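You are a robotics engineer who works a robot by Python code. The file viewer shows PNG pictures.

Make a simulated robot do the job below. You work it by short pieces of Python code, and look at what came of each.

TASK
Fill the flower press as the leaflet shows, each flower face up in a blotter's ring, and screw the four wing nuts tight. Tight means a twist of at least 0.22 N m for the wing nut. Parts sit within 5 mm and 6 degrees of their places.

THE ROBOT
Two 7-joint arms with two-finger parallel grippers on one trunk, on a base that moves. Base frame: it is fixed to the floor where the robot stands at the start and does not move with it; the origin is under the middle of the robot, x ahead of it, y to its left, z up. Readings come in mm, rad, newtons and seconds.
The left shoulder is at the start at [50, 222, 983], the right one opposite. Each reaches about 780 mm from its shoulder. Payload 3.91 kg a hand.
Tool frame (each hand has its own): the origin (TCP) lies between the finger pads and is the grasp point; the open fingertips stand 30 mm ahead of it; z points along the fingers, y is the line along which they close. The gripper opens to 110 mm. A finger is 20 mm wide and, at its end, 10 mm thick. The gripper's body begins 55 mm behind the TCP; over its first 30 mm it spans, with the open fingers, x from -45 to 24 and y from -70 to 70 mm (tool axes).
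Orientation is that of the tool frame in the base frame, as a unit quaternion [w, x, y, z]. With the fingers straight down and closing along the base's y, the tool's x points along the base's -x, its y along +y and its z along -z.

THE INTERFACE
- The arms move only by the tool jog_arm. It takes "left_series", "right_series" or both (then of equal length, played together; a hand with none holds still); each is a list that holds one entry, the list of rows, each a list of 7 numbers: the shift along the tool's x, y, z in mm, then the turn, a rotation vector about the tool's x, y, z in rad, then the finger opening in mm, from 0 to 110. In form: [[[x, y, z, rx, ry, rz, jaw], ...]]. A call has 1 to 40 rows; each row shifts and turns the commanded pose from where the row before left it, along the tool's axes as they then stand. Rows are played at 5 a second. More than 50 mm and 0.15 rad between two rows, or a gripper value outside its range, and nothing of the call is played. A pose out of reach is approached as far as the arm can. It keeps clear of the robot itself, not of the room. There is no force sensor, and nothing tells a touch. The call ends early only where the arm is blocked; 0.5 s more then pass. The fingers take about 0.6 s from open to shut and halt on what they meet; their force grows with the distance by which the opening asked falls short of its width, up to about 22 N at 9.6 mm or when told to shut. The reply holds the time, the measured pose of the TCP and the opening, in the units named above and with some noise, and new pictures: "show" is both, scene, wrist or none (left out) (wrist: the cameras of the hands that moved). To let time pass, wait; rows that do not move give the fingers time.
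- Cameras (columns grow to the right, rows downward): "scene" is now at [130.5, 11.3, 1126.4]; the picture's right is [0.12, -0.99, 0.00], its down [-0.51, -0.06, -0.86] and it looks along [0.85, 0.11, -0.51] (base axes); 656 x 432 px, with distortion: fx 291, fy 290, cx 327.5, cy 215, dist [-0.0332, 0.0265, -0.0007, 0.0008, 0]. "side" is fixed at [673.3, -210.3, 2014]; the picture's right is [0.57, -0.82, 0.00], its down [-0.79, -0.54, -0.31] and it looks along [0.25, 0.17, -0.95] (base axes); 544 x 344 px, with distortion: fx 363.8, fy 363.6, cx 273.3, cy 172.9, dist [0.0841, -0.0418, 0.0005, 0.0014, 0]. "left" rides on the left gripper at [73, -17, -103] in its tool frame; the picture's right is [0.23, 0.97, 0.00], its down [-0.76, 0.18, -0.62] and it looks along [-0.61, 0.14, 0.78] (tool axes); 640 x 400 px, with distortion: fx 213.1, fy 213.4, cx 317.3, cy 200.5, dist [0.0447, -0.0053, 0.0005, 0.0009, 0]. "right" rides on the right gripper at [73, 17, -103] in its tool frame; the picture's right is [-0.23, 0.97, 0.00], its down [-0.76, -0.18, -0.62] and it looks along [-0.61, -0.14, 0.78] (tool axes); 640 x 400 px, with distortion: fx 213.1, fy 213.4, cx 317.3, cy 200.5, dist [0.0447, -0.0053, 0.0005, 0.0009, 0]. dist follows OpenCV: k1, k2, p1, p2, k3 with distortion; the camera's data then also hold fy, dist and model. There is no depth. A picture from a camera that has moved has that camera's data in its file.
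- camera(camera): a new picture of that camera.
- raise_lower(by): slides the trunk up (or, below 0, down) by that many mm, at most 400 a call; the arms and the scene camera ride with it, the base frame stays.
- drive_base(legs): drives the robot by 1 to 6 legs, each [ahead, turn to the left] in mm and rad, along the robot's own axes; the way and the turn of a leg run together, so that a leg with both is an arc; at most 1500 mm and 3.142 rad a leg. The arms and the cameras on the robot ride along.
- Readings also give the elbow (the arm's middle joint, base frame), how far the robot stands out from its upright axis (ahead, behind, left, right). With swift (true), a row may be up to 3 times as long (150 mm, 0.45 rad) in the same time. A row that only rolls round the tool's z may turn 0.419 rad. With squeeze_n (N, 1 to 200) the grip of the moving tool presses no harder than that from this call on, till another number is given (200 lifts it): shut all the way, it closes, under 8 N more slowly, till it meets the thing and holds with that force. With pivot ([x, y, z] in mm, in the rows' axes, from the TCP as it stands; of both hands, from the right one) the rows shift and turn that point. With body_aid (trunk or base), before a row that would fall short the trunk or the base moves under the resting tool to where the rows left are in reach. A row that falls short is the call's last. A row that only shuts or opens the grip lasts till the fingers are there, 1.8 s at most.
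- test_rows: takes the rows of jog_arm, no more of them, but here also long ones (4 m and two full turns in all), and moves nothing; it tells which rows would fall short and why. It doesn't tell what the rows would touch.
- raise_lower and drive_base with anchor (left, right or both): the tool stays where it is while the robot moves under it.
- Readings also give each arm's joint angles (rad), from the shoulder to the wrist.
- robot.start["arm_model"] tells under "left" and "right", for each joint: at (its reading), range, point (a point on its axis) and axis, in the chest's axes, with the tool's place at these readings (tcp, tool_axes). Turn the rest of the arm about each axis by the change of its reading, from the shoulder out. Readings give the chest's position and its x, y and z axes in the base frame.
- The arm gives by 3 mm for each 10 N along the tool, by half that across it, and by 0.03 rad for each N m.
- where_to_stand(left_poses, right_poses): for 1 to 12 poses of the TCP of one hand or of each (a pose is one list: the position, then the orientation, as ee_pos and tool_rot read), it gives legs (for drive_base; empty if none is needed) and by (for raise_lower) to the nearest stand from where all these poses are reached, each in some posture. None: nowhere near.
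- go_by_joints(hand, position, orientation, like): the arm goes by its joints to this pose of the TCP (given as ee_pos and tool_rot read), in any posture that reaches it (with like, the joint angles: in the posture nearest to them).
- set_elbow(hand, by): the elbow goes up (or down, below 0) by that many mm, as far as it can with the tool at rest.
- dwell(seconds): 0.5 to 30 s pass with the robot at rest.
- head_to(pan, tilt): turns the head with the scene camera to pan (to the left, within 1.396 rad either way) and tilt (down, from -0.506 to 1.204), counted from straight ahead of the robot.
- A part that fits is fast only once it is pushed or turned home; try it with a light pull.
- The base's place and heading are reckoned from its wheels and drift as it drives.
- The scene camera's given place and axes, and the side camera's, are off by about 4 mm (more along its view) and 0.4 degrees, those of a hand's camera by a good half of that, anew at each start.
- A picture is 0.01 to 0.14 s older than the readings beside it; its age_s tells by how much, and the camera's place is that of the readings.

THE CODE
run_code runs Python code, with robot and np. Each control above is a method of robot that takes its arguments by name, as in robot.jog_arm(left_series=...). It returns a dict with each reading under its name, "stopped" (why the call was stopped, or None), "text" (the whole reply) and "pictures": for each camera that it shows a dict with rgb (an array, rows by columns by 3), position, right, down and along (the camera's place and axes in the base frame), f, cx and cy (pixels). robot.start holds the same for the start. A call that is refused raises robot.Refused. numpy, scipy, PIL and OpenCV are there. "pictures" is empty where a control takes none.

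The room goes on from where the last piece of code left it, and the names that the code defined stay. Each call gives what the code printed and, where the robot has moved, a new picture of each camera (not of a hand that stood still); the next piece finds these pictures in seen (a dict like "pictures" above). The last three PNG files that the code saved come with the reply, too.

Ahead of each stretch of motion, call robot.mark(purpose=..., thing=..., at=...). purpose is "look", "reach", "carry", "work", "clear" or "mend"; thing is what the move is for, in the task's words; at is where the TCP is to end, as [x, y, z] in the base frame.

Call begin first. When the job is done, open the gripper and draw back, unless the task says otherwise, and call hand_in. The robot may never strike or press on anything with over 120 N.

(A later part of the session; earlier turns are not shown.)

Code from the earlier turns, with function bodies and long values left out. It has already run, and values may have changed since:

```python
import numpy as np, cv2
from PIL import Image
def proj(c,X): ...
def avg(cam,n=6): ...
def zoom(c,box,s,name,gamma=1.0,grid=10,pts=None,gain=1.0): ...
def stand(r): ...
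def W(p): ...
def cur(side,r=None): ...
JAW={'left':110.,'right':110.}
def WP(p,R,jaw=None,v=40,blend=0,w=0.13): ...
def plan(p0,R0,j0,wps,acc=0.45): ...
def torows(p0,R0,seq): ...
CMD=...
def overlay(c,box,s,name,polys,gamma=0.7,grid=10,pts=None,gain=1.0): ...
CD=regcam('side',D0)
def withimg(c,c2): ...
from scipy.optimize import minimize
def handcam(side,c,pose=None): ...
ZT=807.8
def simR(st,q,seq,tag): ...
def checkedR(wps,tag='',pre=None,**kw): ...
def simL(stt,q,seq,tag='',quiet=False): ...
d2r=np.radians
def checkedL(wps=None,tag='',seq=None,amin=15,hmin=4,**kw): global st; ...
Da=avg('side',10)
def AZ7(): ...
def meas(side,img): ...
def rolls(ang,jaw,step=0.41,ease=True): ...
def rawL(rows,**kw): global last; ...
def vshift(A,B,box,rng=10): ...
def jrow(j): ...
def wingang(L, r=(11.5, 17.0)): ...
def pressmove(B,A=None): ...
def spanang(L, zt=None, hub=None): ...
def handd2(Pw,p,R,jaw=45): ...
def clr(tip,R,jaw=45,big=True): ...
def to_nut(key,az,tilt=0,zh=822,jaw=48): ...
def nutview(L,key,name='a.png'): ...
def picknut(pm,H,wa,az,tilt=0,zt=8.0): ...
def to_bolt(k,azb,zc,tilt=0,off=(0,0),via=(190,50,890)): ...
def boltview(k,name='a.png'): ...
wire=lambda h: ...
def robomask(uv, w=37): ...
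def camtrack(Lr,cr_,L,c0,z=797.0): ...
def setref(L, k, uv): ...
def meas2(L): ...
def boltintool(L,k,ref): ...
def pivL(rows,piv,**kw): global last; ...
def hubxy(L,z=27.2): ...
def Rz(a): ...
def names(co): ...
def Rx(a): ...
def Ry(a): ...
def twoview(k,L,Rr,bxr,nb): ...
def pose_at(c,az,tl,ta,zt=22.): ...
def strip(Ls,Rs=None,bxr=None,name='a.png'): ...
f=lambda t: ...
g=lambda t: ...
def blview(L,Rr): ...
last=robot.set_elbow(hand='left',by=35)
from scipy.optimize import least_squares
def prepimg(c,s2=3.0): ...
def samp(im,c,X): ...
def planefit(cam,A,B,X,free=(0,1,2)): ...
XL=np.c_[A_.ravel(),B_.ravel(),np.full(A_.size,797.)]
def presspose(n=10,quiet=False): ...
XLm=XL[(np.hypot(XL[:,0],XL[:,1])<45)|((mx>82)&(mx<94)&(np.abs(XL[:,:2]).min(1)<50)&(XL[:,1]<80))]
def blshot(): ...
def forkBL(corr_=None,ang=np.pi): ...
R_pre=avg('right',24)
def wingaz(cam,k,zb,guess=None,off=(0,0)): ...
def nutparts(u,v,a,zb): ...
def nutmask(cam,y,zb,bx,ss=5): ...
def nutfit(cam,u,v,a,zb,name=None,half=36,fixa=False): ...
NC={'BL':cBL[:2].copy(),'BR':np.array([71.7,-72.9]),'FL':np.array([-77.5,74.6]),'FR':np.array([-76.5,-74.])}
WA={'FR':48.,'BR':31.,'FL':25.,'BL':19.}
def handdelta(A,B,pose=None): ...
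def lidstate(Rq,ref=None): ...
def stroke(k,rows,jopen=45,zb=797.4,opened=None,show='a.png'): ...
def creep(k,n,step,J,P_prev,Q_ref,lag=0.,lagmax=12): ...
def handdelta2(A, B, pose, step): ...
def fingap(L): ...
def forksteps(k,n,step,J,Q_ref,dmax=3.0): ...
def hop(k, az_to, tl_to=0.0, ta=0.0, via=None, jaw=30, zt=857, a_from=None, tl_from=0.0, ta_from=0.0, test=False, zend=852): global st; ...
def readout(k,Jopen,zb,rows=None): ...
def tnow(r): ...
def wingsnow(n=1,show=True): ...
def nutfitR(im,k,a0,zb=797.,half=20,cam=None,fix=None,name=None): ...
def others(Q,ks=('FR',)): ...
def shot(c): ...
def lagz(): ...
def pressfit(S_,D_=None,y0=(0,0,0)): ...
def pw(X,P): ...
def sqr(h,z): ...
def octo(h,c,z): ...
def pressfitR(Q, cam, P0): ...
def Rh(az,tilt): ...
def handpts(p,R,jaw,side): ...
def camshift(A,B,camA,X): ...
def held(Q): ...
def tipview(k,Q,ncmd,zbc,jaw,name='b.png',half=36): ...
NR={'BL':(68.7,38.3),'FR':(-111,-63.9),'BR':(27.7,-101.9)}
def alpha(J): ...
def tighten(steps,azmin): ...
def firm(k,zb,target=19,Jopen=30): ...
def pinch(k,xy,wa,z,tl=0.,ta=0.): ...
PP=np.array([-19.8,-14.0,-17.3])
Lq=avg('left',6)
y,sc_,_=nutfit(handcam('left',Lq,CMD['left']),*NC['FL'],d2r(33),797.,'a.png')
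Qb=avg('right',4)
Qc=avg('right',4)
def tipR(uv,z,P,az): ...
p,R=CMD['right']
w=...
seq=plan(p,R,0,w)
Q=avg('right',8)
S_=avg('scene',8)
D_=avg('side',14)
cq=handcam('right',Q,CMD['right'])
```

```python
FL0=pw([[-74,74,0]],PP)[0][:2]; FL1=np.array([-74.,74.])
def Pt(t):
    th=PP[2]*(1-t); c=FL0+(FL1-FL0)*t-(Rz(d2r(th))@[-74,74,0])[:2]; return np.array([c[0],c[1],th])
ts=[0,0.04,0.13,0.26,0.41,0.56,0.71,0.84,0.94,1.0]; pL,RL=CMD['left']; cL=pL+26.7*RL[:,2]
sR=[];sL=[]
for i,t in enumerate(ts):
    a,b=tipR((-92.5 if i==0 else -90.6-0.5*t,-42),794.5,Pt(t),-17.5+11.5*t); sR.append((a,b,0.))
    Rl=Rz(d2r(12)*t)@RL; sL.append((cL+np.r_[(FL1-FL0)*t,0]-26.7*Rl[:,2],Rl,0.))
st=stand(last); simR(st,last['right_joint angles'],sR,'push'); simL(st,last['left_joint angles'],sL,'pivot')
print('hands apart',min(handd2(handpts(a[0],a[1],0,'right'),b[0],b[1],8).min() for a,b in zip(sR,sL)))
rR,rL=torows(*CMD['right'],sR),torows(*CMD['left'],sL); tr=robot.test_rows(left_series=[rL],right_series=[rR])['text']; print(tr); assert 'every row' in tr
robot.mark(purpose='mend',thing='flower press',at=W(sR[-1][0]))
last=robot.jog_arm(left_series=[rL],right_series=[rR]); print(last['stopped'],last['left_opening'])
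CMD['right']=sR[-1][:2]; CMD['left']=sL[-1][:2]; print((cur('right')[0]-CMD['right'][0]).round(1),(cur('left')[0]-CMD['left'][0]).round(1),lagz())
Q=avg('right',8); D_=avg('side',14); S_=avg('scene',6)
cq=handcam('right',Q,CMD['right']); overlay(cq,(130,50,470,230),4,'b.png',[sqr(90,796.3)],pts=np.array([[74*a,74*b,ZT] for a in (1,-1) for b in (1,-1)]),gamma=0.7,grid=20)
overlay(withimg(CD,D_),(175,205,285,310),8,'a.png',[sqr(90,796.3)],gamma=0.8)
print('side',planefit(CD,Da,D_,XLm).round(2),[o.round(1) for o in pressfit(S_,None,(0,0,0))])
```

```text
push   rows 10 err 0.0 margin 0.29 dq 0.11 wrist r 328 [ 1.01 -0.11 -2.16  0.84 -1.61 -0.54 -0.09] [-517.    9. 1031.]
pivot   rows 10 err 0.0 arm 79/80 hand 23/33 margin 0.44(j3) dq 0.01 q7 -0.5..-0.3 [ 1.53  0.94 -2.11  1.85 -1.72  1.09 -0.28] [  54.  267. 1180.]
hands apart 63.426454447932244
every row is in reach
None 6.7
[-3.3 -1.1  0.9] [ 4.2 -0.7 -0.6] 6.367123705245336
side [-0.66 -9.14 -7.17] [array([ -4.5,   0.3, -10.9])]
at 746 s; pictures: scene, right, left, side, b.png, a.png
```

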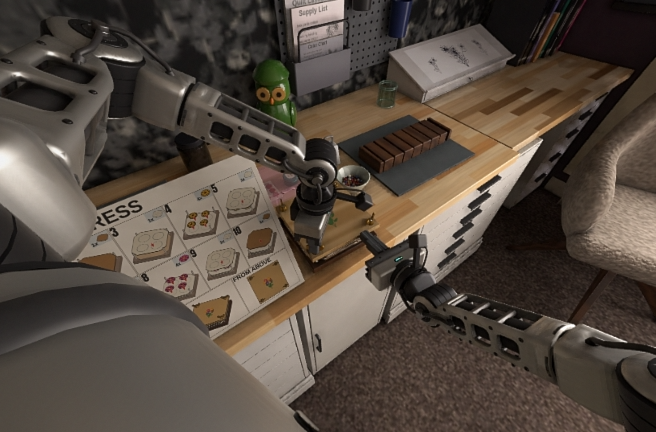

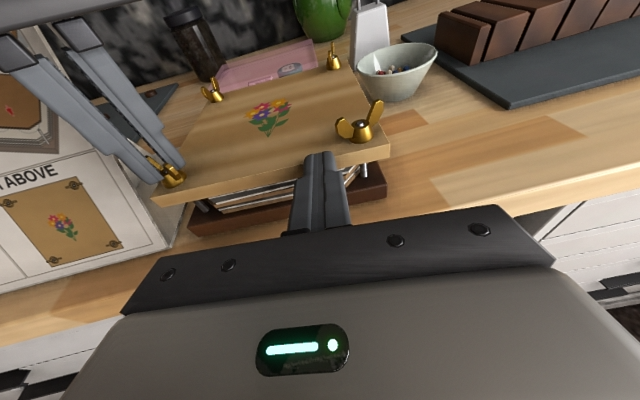

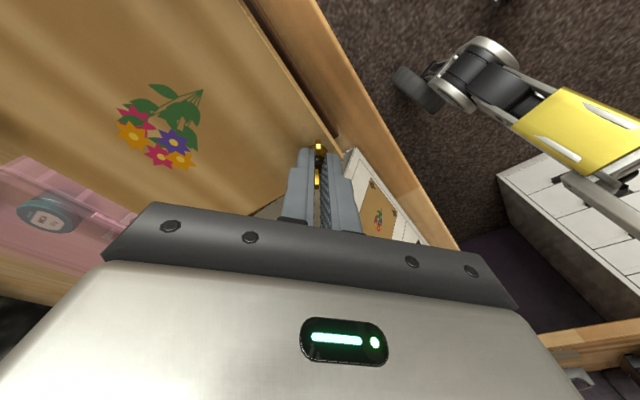

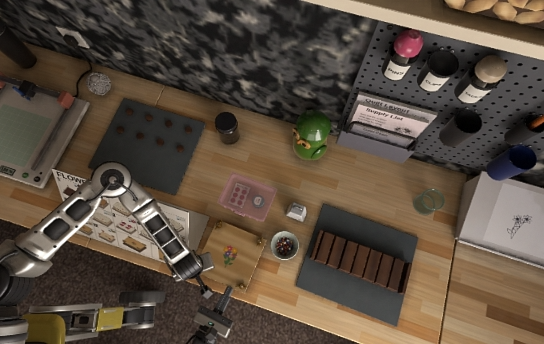

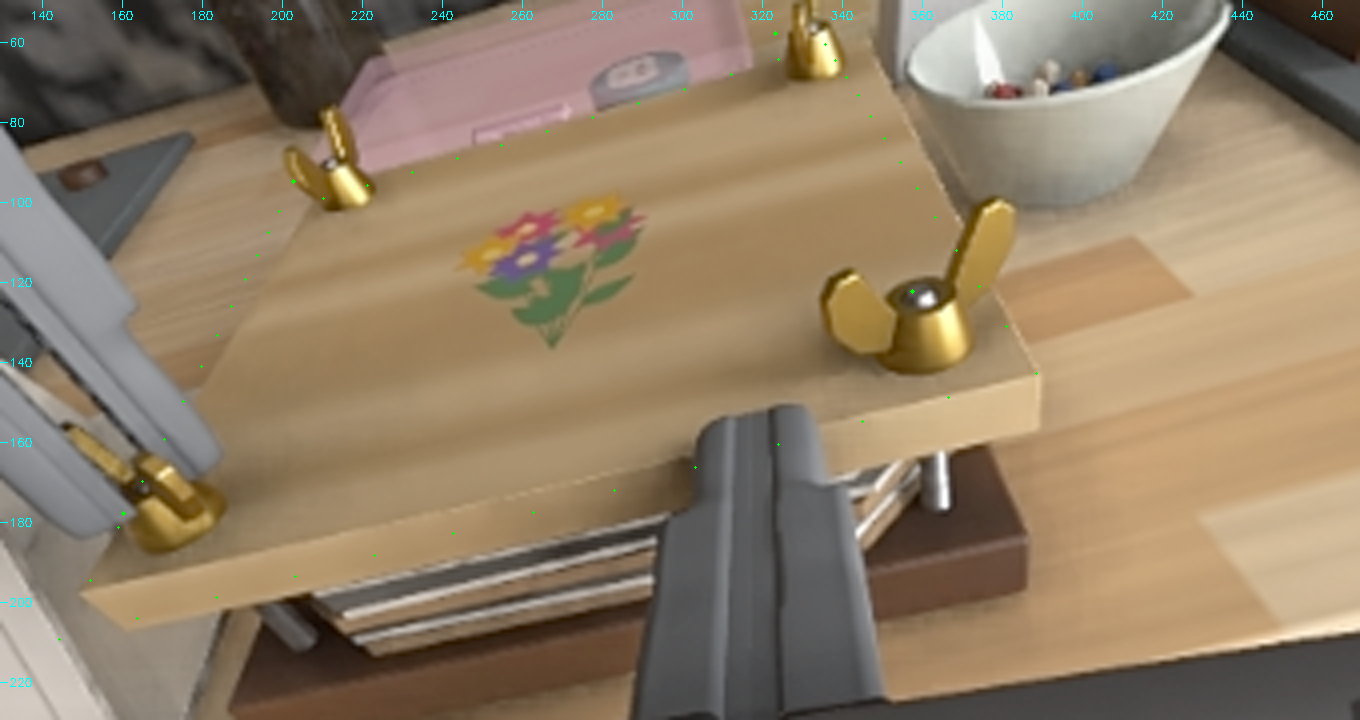

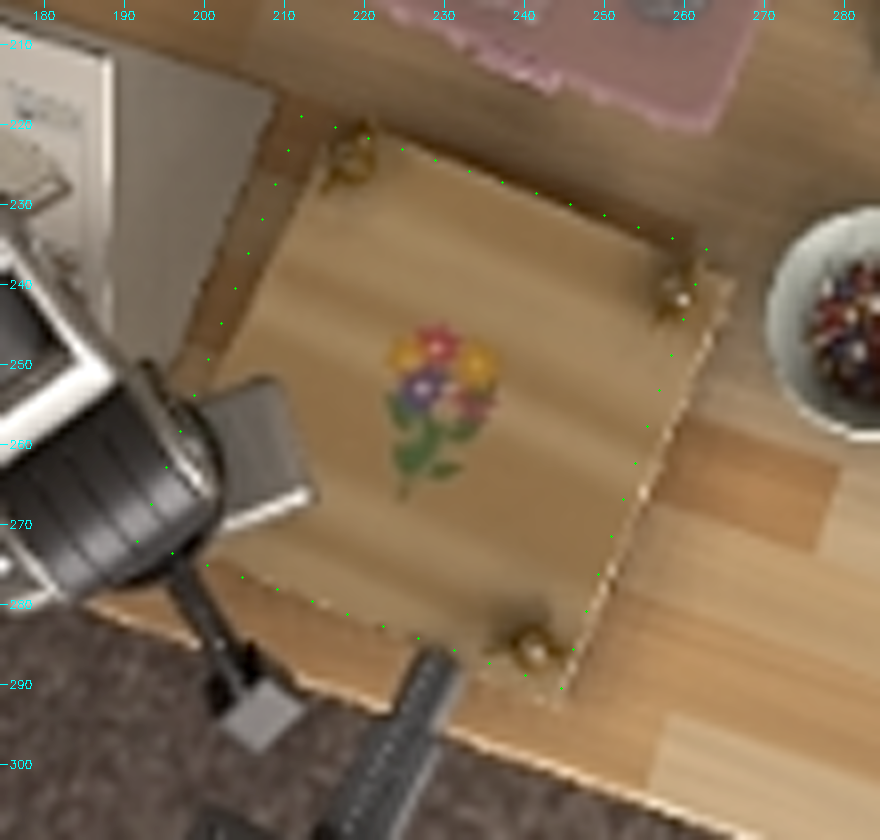

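```python
def edgefit(D_,P0,use=('B','R','F','L'),lim=None):
    im=np.log(D_['rgb'].astype(np.float32)+10); im=cv2.GaussianBlur(im,(0,0),0.6); lim=lim or {}
    E={'B':lambda s,o:np.c_[90+o+0*s,s],'F':lambda s,o:np.c_[-90-o+0*s,s],'L':lambda s,o:np.c_[s,90+o+0*s],'R':lambda s,o:np.c_[s,-90-o+0*s]}
    def sc(y):
        tot=0
        for e in use:
            s=np.arange(*lim.get(e,(-55,56)),2.); f=lambda o:samp(im,CD,pw(np.c_[E[e](s,o),np.full(len(s),796.5)],y))
            g=(f(-2.5)-f(2.5)); v=np.abs(np.median(g,0)).sum(); tot+=np.sqrt(v+0.02)
        return -tot
    b=min((minimize(sc,np.array(P0,float)+d,method='Nelder-Mead',options=dict(initial_simplex=np.array(P0,float)+d+np.r_[np.zeros((1,3)),np.diag([2,2,1.])])) for d in ([0,0,0],[2,2,1],[-2,-2,-1],[2,-2,-1],[-2,2,1])),key=lambda r:r.fun); return b.x
def texfit(D_,P0):
    X=XL[(np.hypot(XL[:,0]-8,XL[:,1])<32)|((XL[:,0]>82)&(XL[:,0]<97)&(np.abs(XL[:,1])<50))|((XL[:,1]<-82)&(XL[:,1]>-97)&(XL[:,0]>5)&(XL[:,0]<50))|((XL[:,1]>82)&(XL[:,1]<94)&(XL[:,0]>15)&(XL[:,0]<50))]
    a,b=prepimg(Da,1.8),prepimg(D_,1.8); ref=samp(a,CD,X); s=min((least_squares(lambda y:(samp(b,CD,pw(X,y))-ref).ravel()/0.05,np.array(P0,float)+d+0.01,loss='cauchy') for d in ([0,0,0],[1,1,1.5],[-1,-1,-1.5])),key=lambda s:s.cost); return s.x
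print('nominal picture: edges',edgefit(Da,(0,0,0),('B','R','L'),{'R':(0,56),'L':(10,56)}).round(1))
Pe=edgefit(D_,(-1,-9,-4),('B','R','L'),{'L':(0,56)}); Px=texfit(D_,(-1,-9,-4)); print('now: edges',Pe.round(1),'texture',Px.round(1))
pm,Rm=meas('right',Q); cq=handcam('right',Q,(pm,Rm)); uv=np.array([[165.3,170.7],[360.8,123.3],[212.4,90.7]]); Bp=np.array([[-74,74,ZT],[-74,-74,ZT],[74,74,ZT]])
s=least_squares(lambda y:(proj(cq,pw(Bp,y[:3])+[0,0,y[3]])-uv).ravel(),[0,-8,-4,0.1]); print('right cam',s.x.round(1),s.fun.round(1))
for P_ in (Pe,Px,s.x[:3]): print('FL at',pw([[-74,74,0]],P_)[0].round(1),'push point',pw([[-90,-42,0]],P_)[0].round(1))
overlay(withimg(CD,D_),(175,205,285,310),8,'a.png',[pw(sqr(90,796.3),(Pe+Px)/2)],gamma=0.8)
```

```text
nominal picture: edges [-0.   0.7 -0.2]
now: edges [-0.4 -9.5 -3.5] texture [-0.7 -9.  -4.2]
right cam [-1.5 -7.  -3.2  0.9] [ 0.3  0.2 -0.   0.2 -0.4 -0.7]
FL at [-69.7  68.9   0. ] push point [-92.8 -45.9   0. ]
FL at [-69.1  70.2   0. ] push point [-93.6 -44.3   0. ]
FL at [-71.3  71.    0. ] push point [-93.7 -43.9   0. ]
at 746 s; pictures: a.png
```

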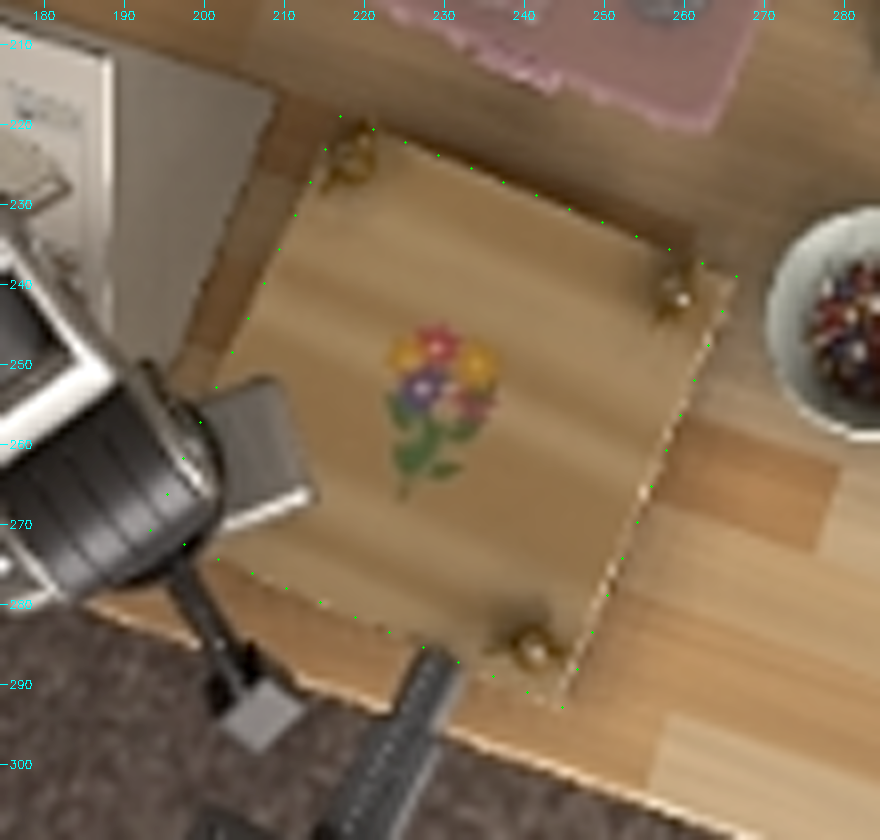

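```python
pL,RL=CMD['left']; cL=pL+26.7*RL[:,2]; pR,RR=CMD['right']; sR=[];sL=[]
for t in (0.2,0.5,0.8,1.0):
    sR.append((pR+np.array([3.2,3.1,0])*t,RR,0.)); Rl=Rz(d2r(3.5)*t)@RL; sL.append((cL+np.array([-4.6,4.5,0])*t-26.7*Rl[:,2],Rl,0.))
rR,rL=torows(*CMD['right'],sR),torows(*CMD['left'],sL)
last=robot.jog_arm(left_series=[rL],right_series=[rR]); print(last['stopped'],last['left_opening'])
CMD['right']=sR[-1][:2]; CMD['left']=sL[-1][:2]; print((cur('right')[0]-CMD['right'][0]).round(1),(cur('left')[0]-CMD['left'][0]).round(1),lagz())
D_=avg('side',14); Q=avg('right',6); Pe=edgefit(D_,(0,-1,0),('B','R','L'),{'L':(0,56)}); Px=texfit(D_,(0,-1,0)); print('now: edges',Pe.round(1),'texture',Px.round(1))
overlay(withimg(CD,D_),(175,205,285,310),8,'a.png',[sqr(90,796.3)],gamma=0.8); zoom(Q,(130,50,470,230),4,'b.png',0.7,grid=20)
```

```text
None 6.6
[-2.9 -3.1  0.2] [ 6.1 -3.4  0.2] 6.369639893205333
now: edges [ 0.9 -2.7 -0.9] texture [ 1.1 -3.  -0.8]
at 747 s; pictures: scene, right, left, side, a.png, b.png
```

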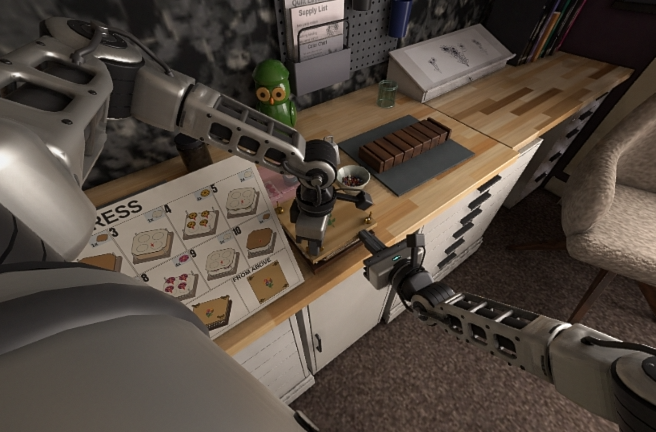

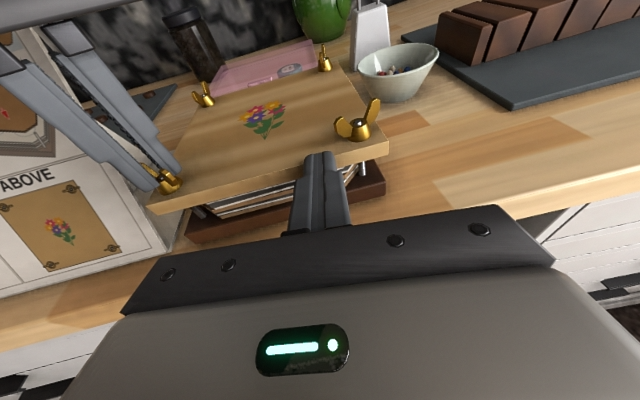

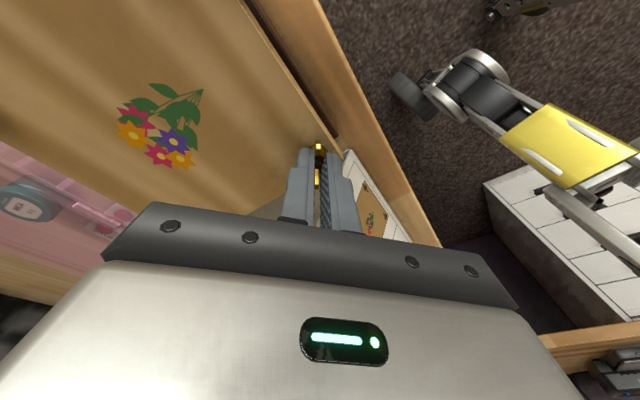

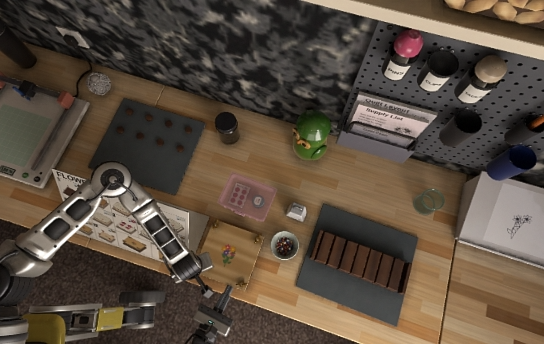

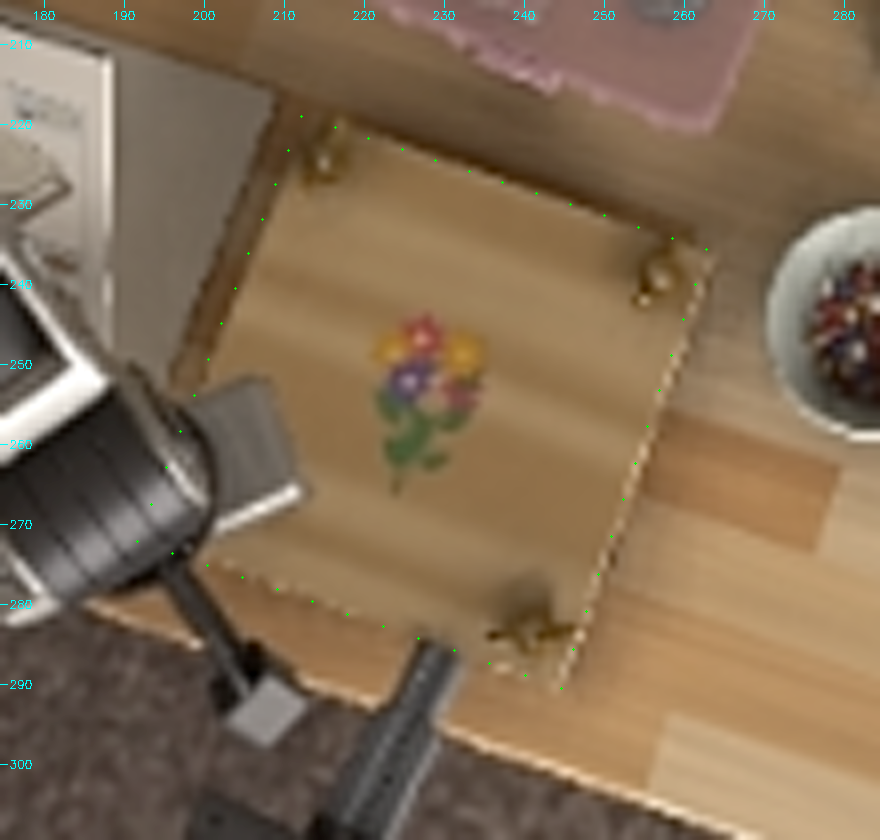

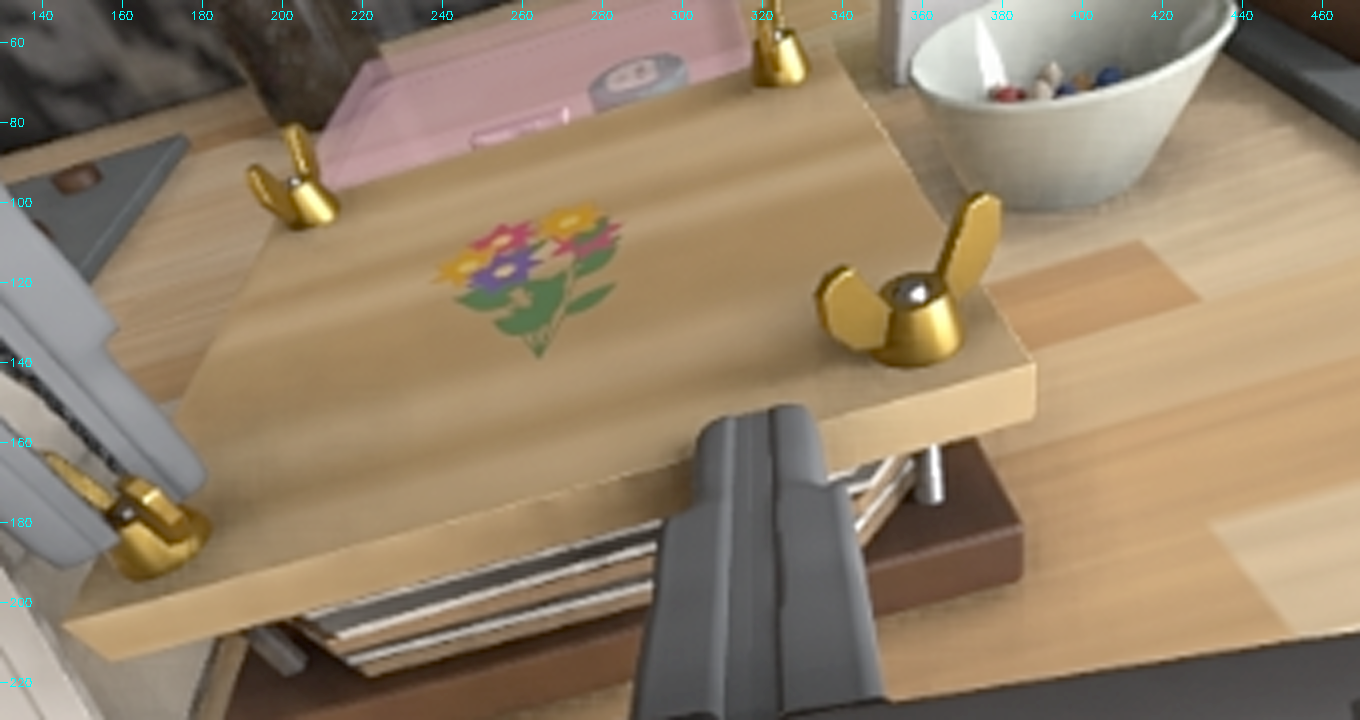

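```python
p,R=CMD['right']; Rpark=np.array([[0,-0.31,0.95],[0.0,-0.95,-0.31],[1,0,0.]]); Rpark=Rh(np.arctan2(-0.31,0.95),0.); ppark=np.array([-217.2,30.05,796.84])
robot.mark(purpose='clear',thing='flower press',at=W(ppark))
w=[WP(p-28*R[:,2],R,8,v=14,blend=14),WP(ppark,Rpark,40,v=30)]
seq=plan(p,R,0,w); print('hands apart',min(handd2(handpts(a,b,j,'right'),*CMD['left'],8).min() for a,b,j in seq))
st=stand(last); checkedR(w,'back',gain=0.0,squeeze_n=200)
print('left err',(cur('left')[0]-CMD['left'][0]).round(1),last['left_opening'],lagz())
D_=avg('side',10); print(texfit(D_,(0,-1,0)).round(1))
```

```text
hands apart 66.9395864143004
back   rows 7 err 0.0 margin 0.33 dq 0.16 wrist r 259 [ 0.76  0.19 -2.02  1.31 -1.43 -0.89 -0.72] [-614.   22.  977.]
right t 749.2 stop None p [-217.4   30.2  797.2] z [ 0.95 -0.32 -0.  ] y [-0.32 -0.95  0.  ] open 40.0 q [ 0.77  0.18 -2.03  1.33 -1.4  -0.9  -0.73] elb [-612.   21.  977.]
   rows 7 err [-0.2  0.2  0.4] [-1.   1.7 -6.5] mrad chest z 1195.9
left err [ 5.3 -2.3  0.1] 6.6 6.267124183844068
[ 0.6 -1.8 -0.9]
at 749 s; pictures: scene, right, side
```

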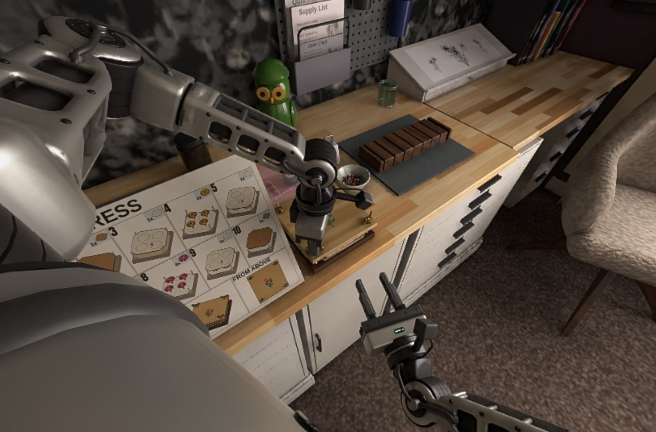

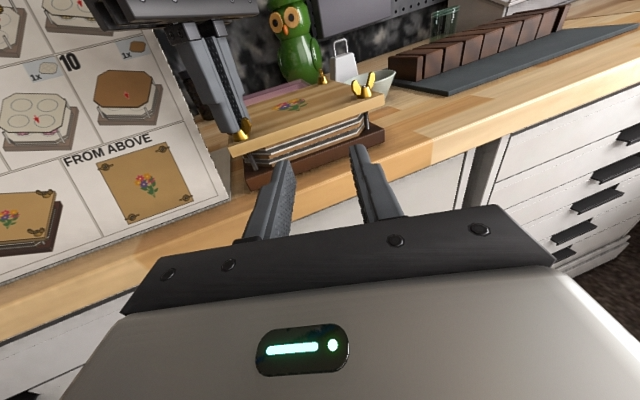

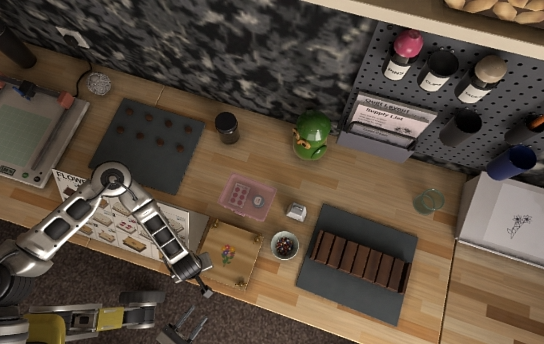

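```python
print(CMD['left'], JAW)
print(cur('left'))
print(CMD['right'], cur('right'))
```

```text
(array([-80.57,  75.69, 840.13]), array([[-0.74, -0.67, -0.01],
       [-0.67,  0.74,  0.07],
       [-0.04,  0.06, -1.  ]])) {'left': 0.0, 'right': 40.0}
(array([-75.3 ,  73.38, 840.2 ]), array([[-0.74, -0.68,  0.  ],
       [-0.68,  0.73,  0.07],
       [-0.05,  0.05, -1.  ]]))
(array([-217.2 ,   30.05,  796.84]), array([[ 0.  , -0.31,  0.95],
       [-0.  , -0.95, -0.31],
       [ 1.  ,  0.  , -0.  ]])) (array([-217.38,   30.23,  797.2 ]), array([[ 0.  , -0.32,  0.95],
       [ 0.  , -0.95, -0.32],
       [ 1.  ,  0.  , -0.  ]]))
at 749 s; pictures: none, as the robot has not moved
```

```python
p0,R0=CMD['left']; pa,Ra=cur('left')
st=stand(last)
wps=[WP(pa+[-0.5,0.3,0],R0,30,v=10),WP(pa+[-1,0,45],R0,34,v=60,blend=15),WP([-110,75,915],R0,40,v=110,blend=20),WP([-175,100,945],R0,40,v=110)]
seq=plan(p0,R0,8.0,wps)
HP=handpts(*CMD['right'],40,'right')
leaf=np.array([[-86+(150.5)*t,115,742+260*t] for t in np.linspace(0,1,60)])
for s in seq:
    print(np.round(s[0],1),round(s[2],1),'dR',handd2(HP,s[0],s[1],s[2]).min().round(1),'dLeaf',handd2(leaf,s[0],s[1],s[2]).min().round(1))
print(simL(st,last['left_joint angles'],seq,'clear'))
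```

```text
[-78.3  74.7 840.2] 18.6 dR 80.0 dLeaf 35.8
[-75.8  73.7 840.7] 30.0 dR 80.2 dLeaf 35.0
[-76.   73.6 855.2] 31.3 dR 81.9 dLeaf 41.3
[-79.3  73.5 884.5] 34.1 dR 90.3 dLeaf 55.8
[-111.6   76.7  914.4] 39.6 dR 93.8 dLeaf 85.3
[-145.7   88.7  931.5] 40.0 dR 100.0 dLeaf 111.4
[-166.9   96.9  941.2] 40.0 dR 102.0 dLeaf 130.6
[-175.  100.  945.] 40.0 dR 102.2 dLeaf 138.5
clear   rows 8 err 0.0 arm 78/151 hand 32/136 margin 0.28(j4) dq 0.11 q7 -0.2..0.2 [ 1.72  0.89 -1.98  2.23 -1.61  1.31  0.15] [  48.  252. 1219.]
{'q': array([ 1.72,  0.89, -1.98,  2.23, -1.61,  1.31,  0.15]), 'err': np.float64(0.03404831478137827), 'arm': np.float64(78.1755989662258), 'hand': np.float64(32.47514630376698), 'mg': np.float64(0.28018939719861446), 'dq': np.float64(0.10520899806347783), 'q7': (np.float64(-0.2270035852195193), np.float64(0.1535717679743474))}
at 749 s; pictures: none, as the robot has not moved
```

```python
R_before=avg('right',6); S_before=avg('scene',4)
print(lidstate(R_before))
from PIL import Image
Image.fromarray(np.clip(R_before['rgb'],0,255).astype(np.uint8)).resize((1280,800),Image.LANCZOS).save('rb.png')
Image.fromarray(np.clip(S_before['rgb'],0,255).astype(np.uint8)).resize((1312,864),Image.LANCZOS).save('sb.png')
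```

```text
{'lidFL': [1.75, -0.29], 'lidFR': [0.07, -1.24], 'motif': [0.19, -0.75], 'baseFL': [0.88, -0.49], 'baseFR': [0.03, -1.59]}
at 749 s; pictures: rb.png, sb.png
```

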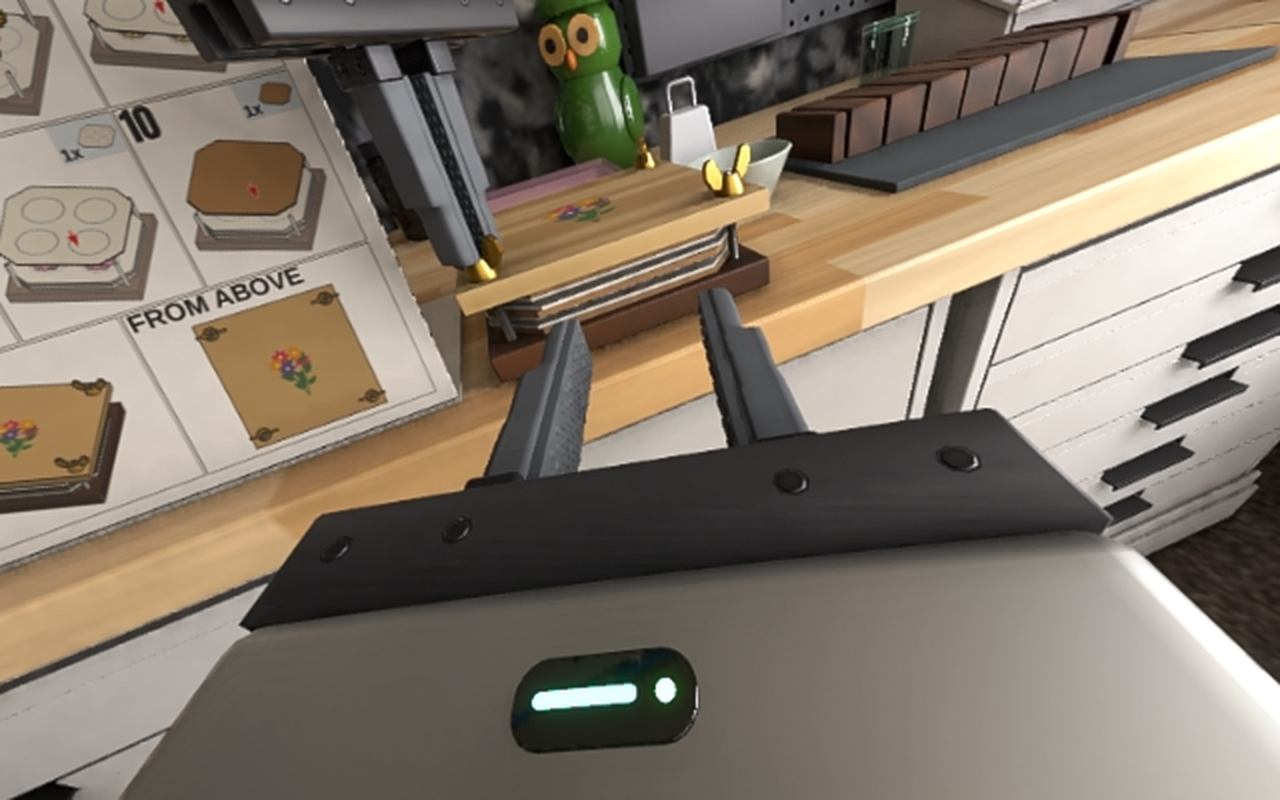

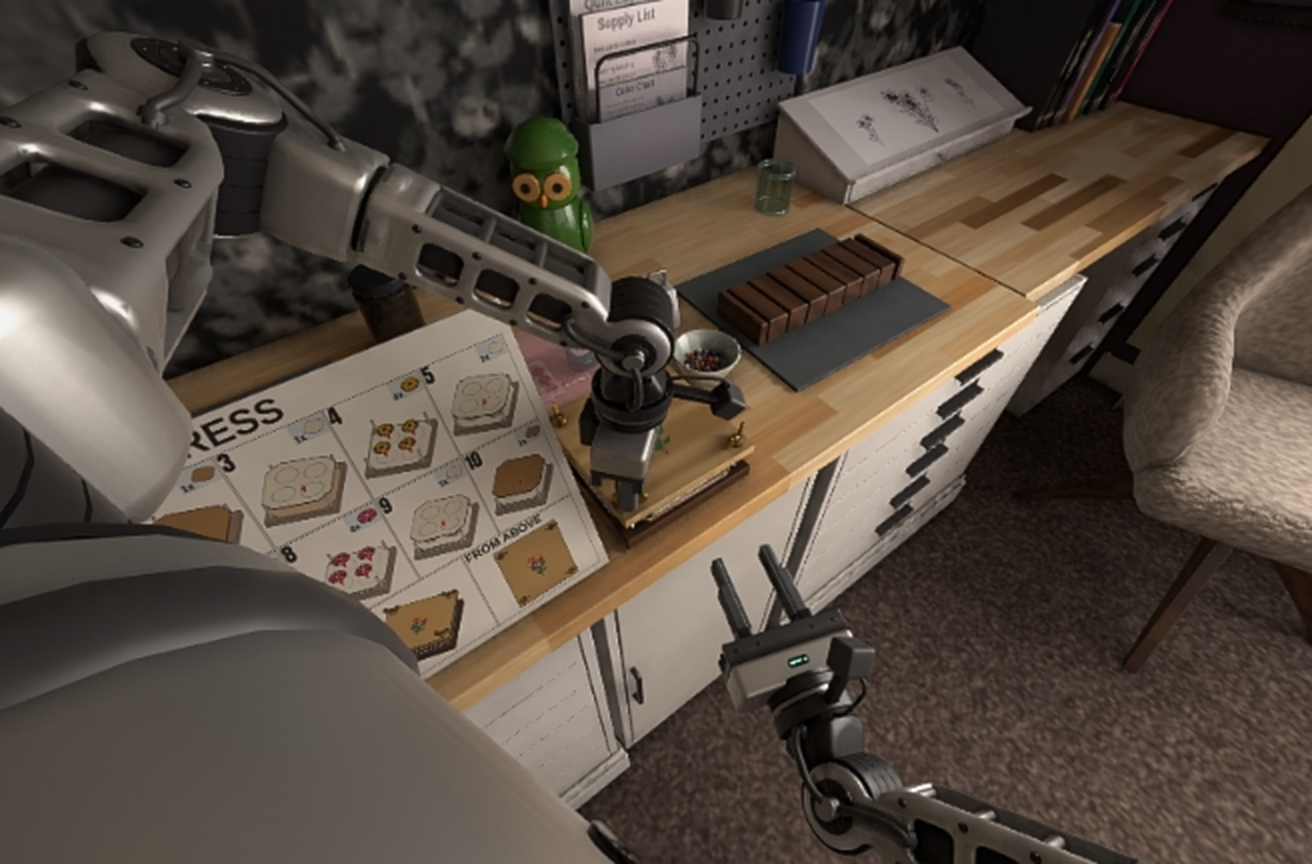

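```python
robot.mark(purpose='clear',thing='wing nut',at=W([-175,100,945]))
p0,R0=CMD['left']; pa,Ra=cur('left')
pu=pa+[-0.7,0.3,0]
seq=[((p0+pu)/2,R0,0.0),(pu,R0,14.0),(pu,R0,28.0),(pu+[0,0,1.0],R0,30.0)]
wps=[WP(pa+[-1,0,45],R0,32,v=60,blend=15),WP([-110,75,915],R0,40,v=110,blend=20),WP([-175,100,945],R0,40,v=110)]
seq+=plan(pu+[0,0,1.0],R0,30.0,wps)
r=checkedL(seq=seq,tag='clear',gain=0.0,squeeze_n=200)
print(r['stopped'],r['time_s'])
```

```text
clear   rows 10 err 0.0 arm 78/151 hand 32/136 margin 0.28(j4) dq 0.11 q7 -0.2..0.2 [ 1.72  0.89 -1.98  2.23 -1.61  1.31  0.15] [  48.  252. 1219.]
left t 752.0 stop None p [-173.1  101.5  945.5] z [-0.01  0.07 -1.  ] y [-0.67  0.74  0.06] open 40.5 q [ 1.75  0.88 -2.01  2.23 -1.6   1.3   0.15] elb [  49.  252. 1226.]
   rows 10 err [1.9 1.5 0.5] [ 3.7 -2.1 -1.3] mrad chest z 1195.7
None 752.0
at 752 s; pictures: scene, right, left, side
```

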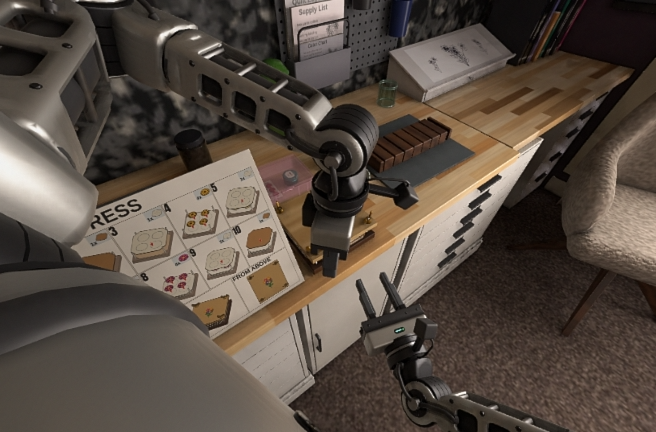

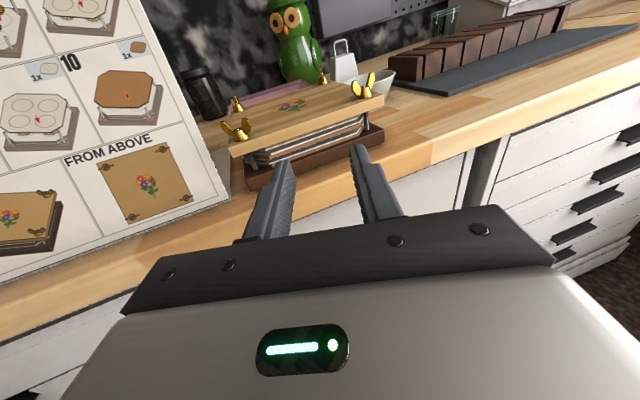

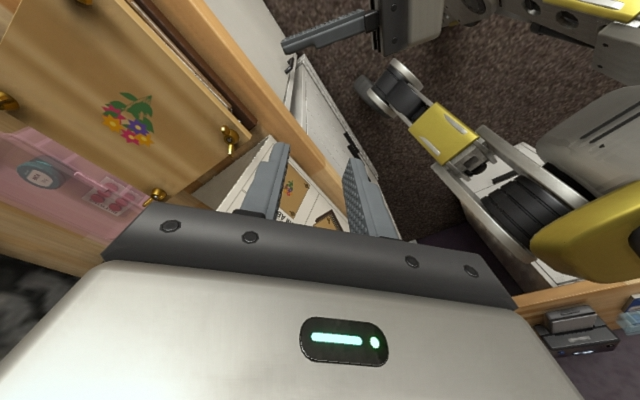

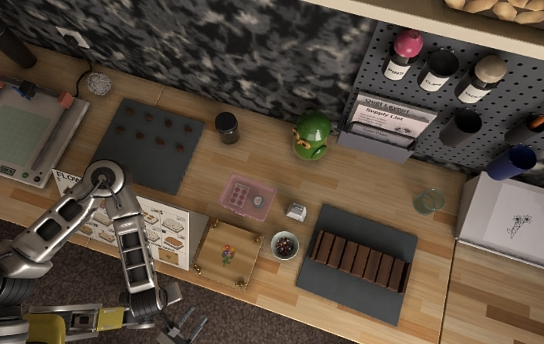

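```python
import time
A1=avg('right',6); Sd1=avg('side',10)
print('lid',lidstate(A1)); print('press',texfit(Sd1,(0,-1,0)))
r=robot.dwell(seconds=5); last=r
A2=avg('right',6); Sd2=avg('side',10)
print('lid',lidstate(A2)); print('press',texfit(Sd2,(0,-1,0)))
def crop(Q,b,s): return Image.fromarray(np.clip(Q['rgb'],0,255).astype(np.uint8)).crop(b).resize(((b[2]-b[0])*s,(b[3]-b[1])*s),Image.LANCZOS)
b=(205,60,405,200)
im=Image.new('RGB',(1600,1120))
for i,Q in enumerate((R_pre,R_before,A1,A2)): im.paste(crop(Q,b,4),((i%2)*800,(i//2)*560))
im.save('cmp.png')
b=(175,200,305,305)
im=Image.new('RGB',(130*7*2,105*7)); im.paste(crop(Sd1,b,7),(0,0)); im.paste(crop(Sd2,b,7),(130*7,0)); im.save('side.png')
d=np.abs(A1['rgb'].astype(float)-A2['rgb'].astype(float)).mean(2)[60:200,205:405]; print('diff',d.mean(),d.max())
```

```text
lid {'lidFL': [1.8, -0.18], 'lidFR': [-0.15, -0.95], 'motif': [0.01, -0.38], 'baseFL': [0.91, -0.23], 'baseFR': [-0.02, -1.28]}
press [ 0.6  -1.76 -0.9 ]
lid {'lidFL': [1.83, -0.21], 'lidFR': [0.07, -1.04], 'motif': [0.22, -0.49], 'baseFL': [1.29, -0.49], 'baseFR': [0.13, -1.43]}
press [ 0.59 -1.75 -0.87]
diff 3.0942142857142856 82.66666666666667
at 757 s; pictures: scene, side, cmp.png, side.png
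```

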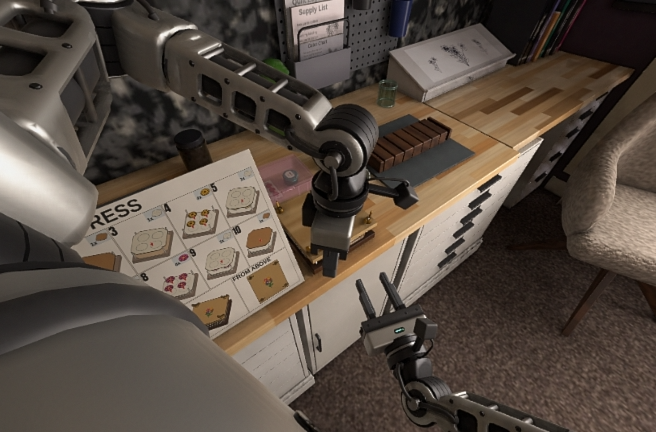

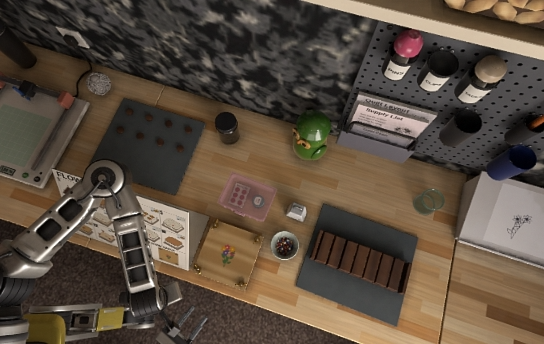

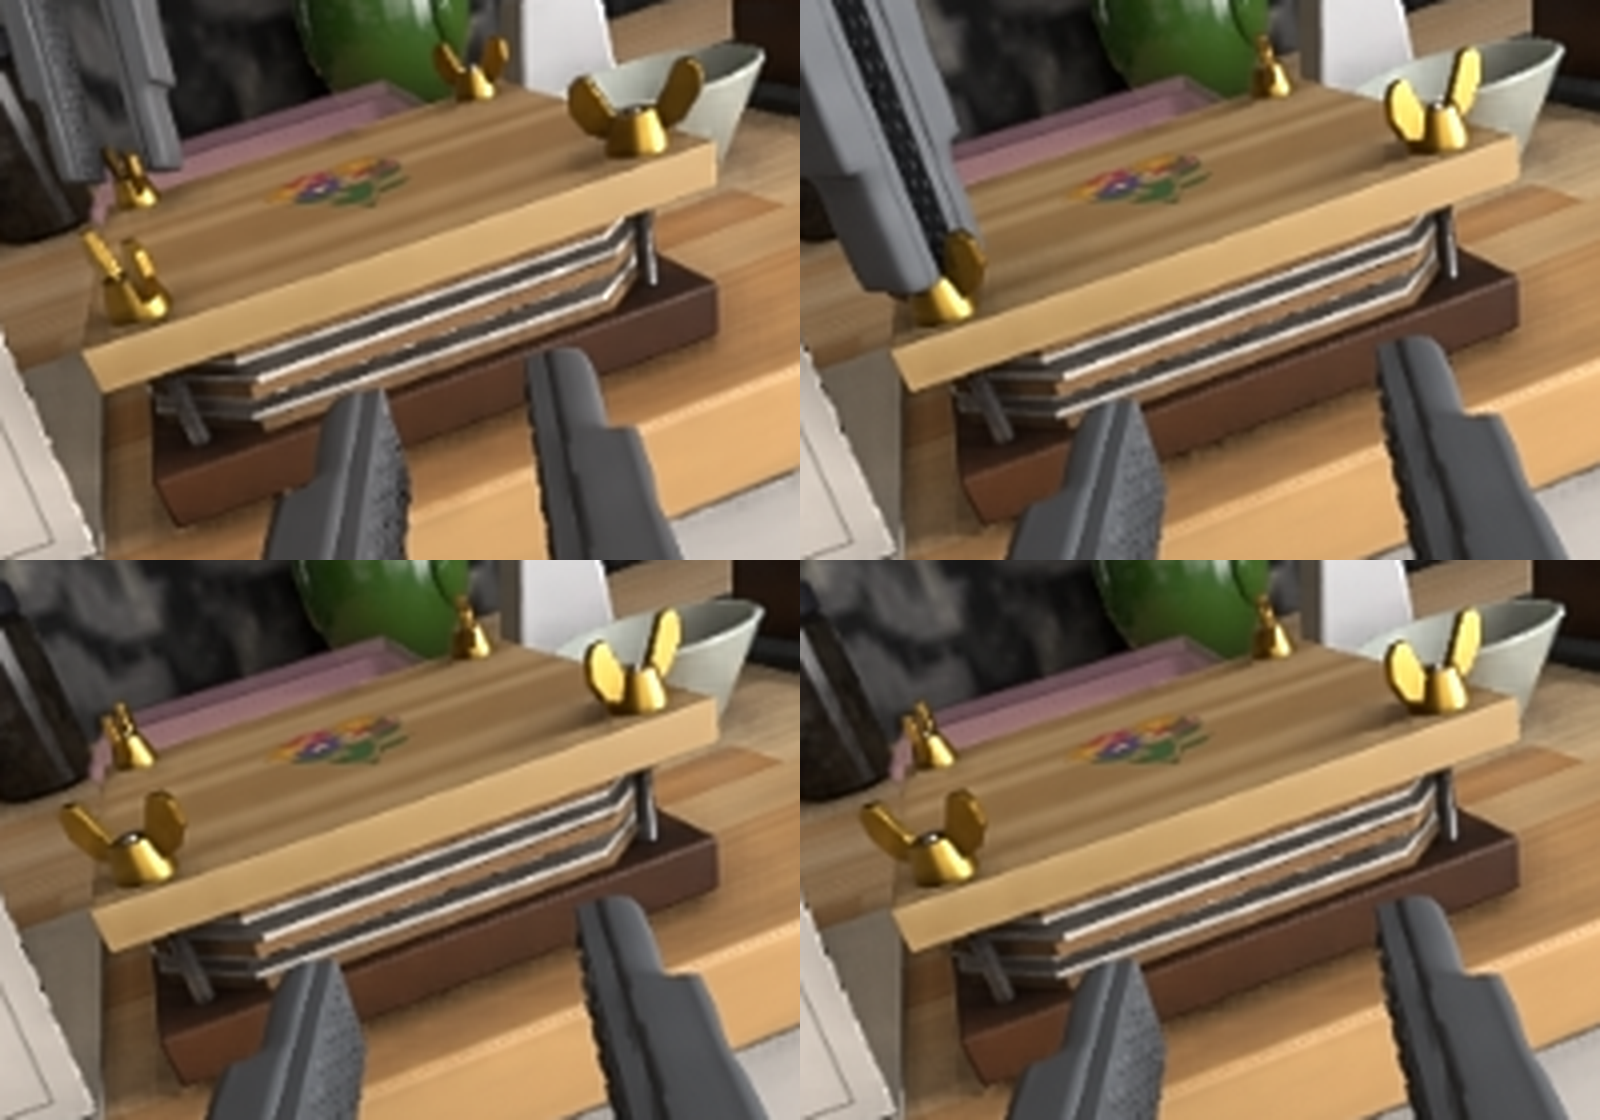

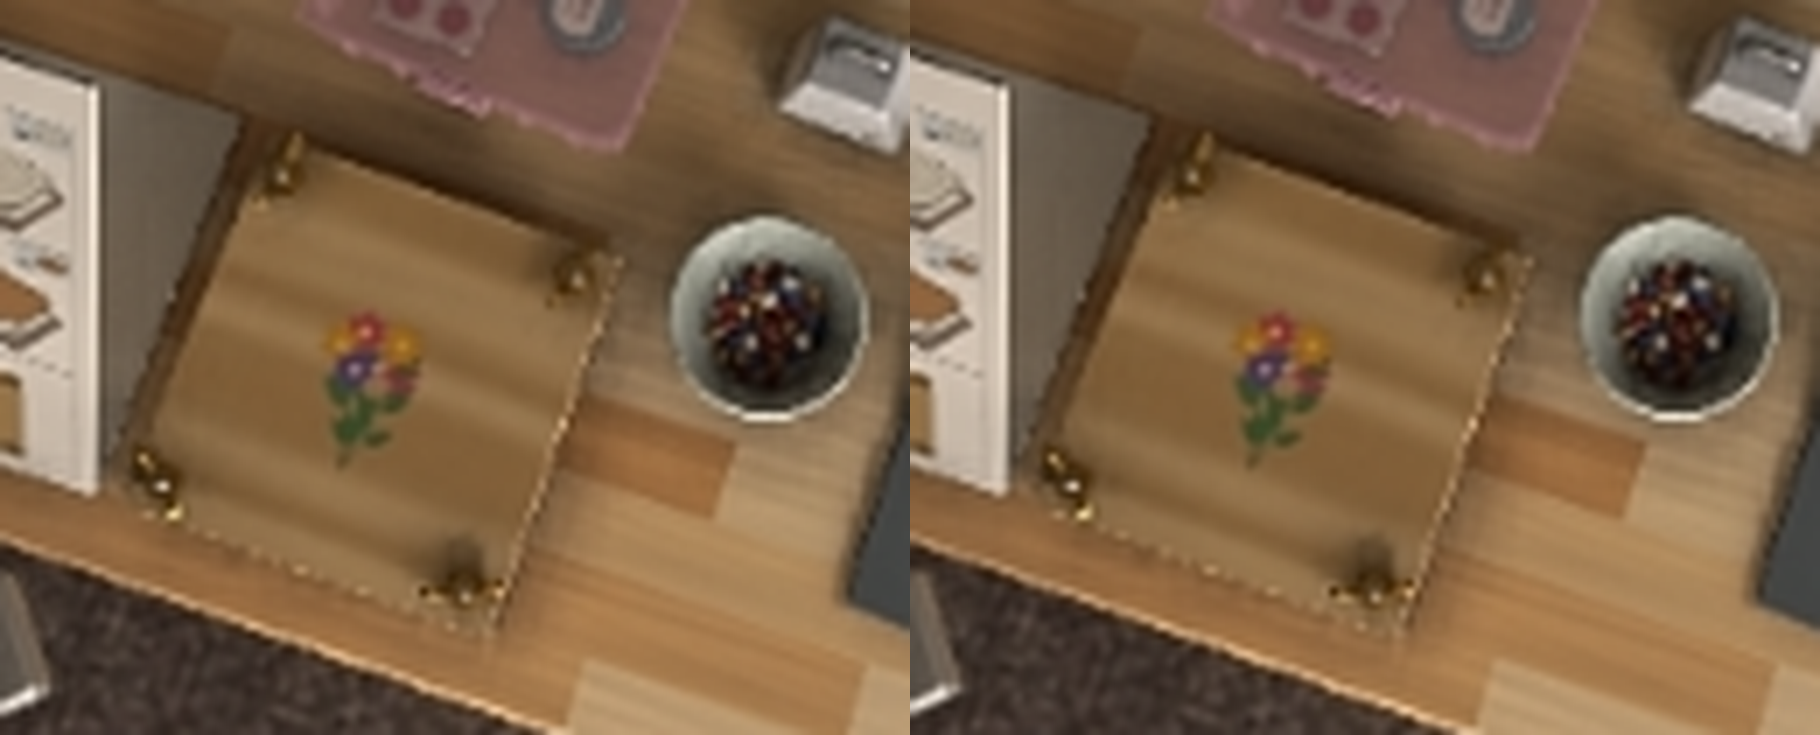

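```python
s0=robot.start['pictures']['side']
im=Image.new('RGB',(1360,860*2))
for i,Q in enumerate((s0,Sd2)): im.paste(Image.fromarray(np.clip(Q['rgb'],0,255).astype(np.uint8)).resize((1360,860),Image.LANCZOS),(0,i*860))
im.save('startend.png')
```

```text
at 757 s; pictures: startend.png
```

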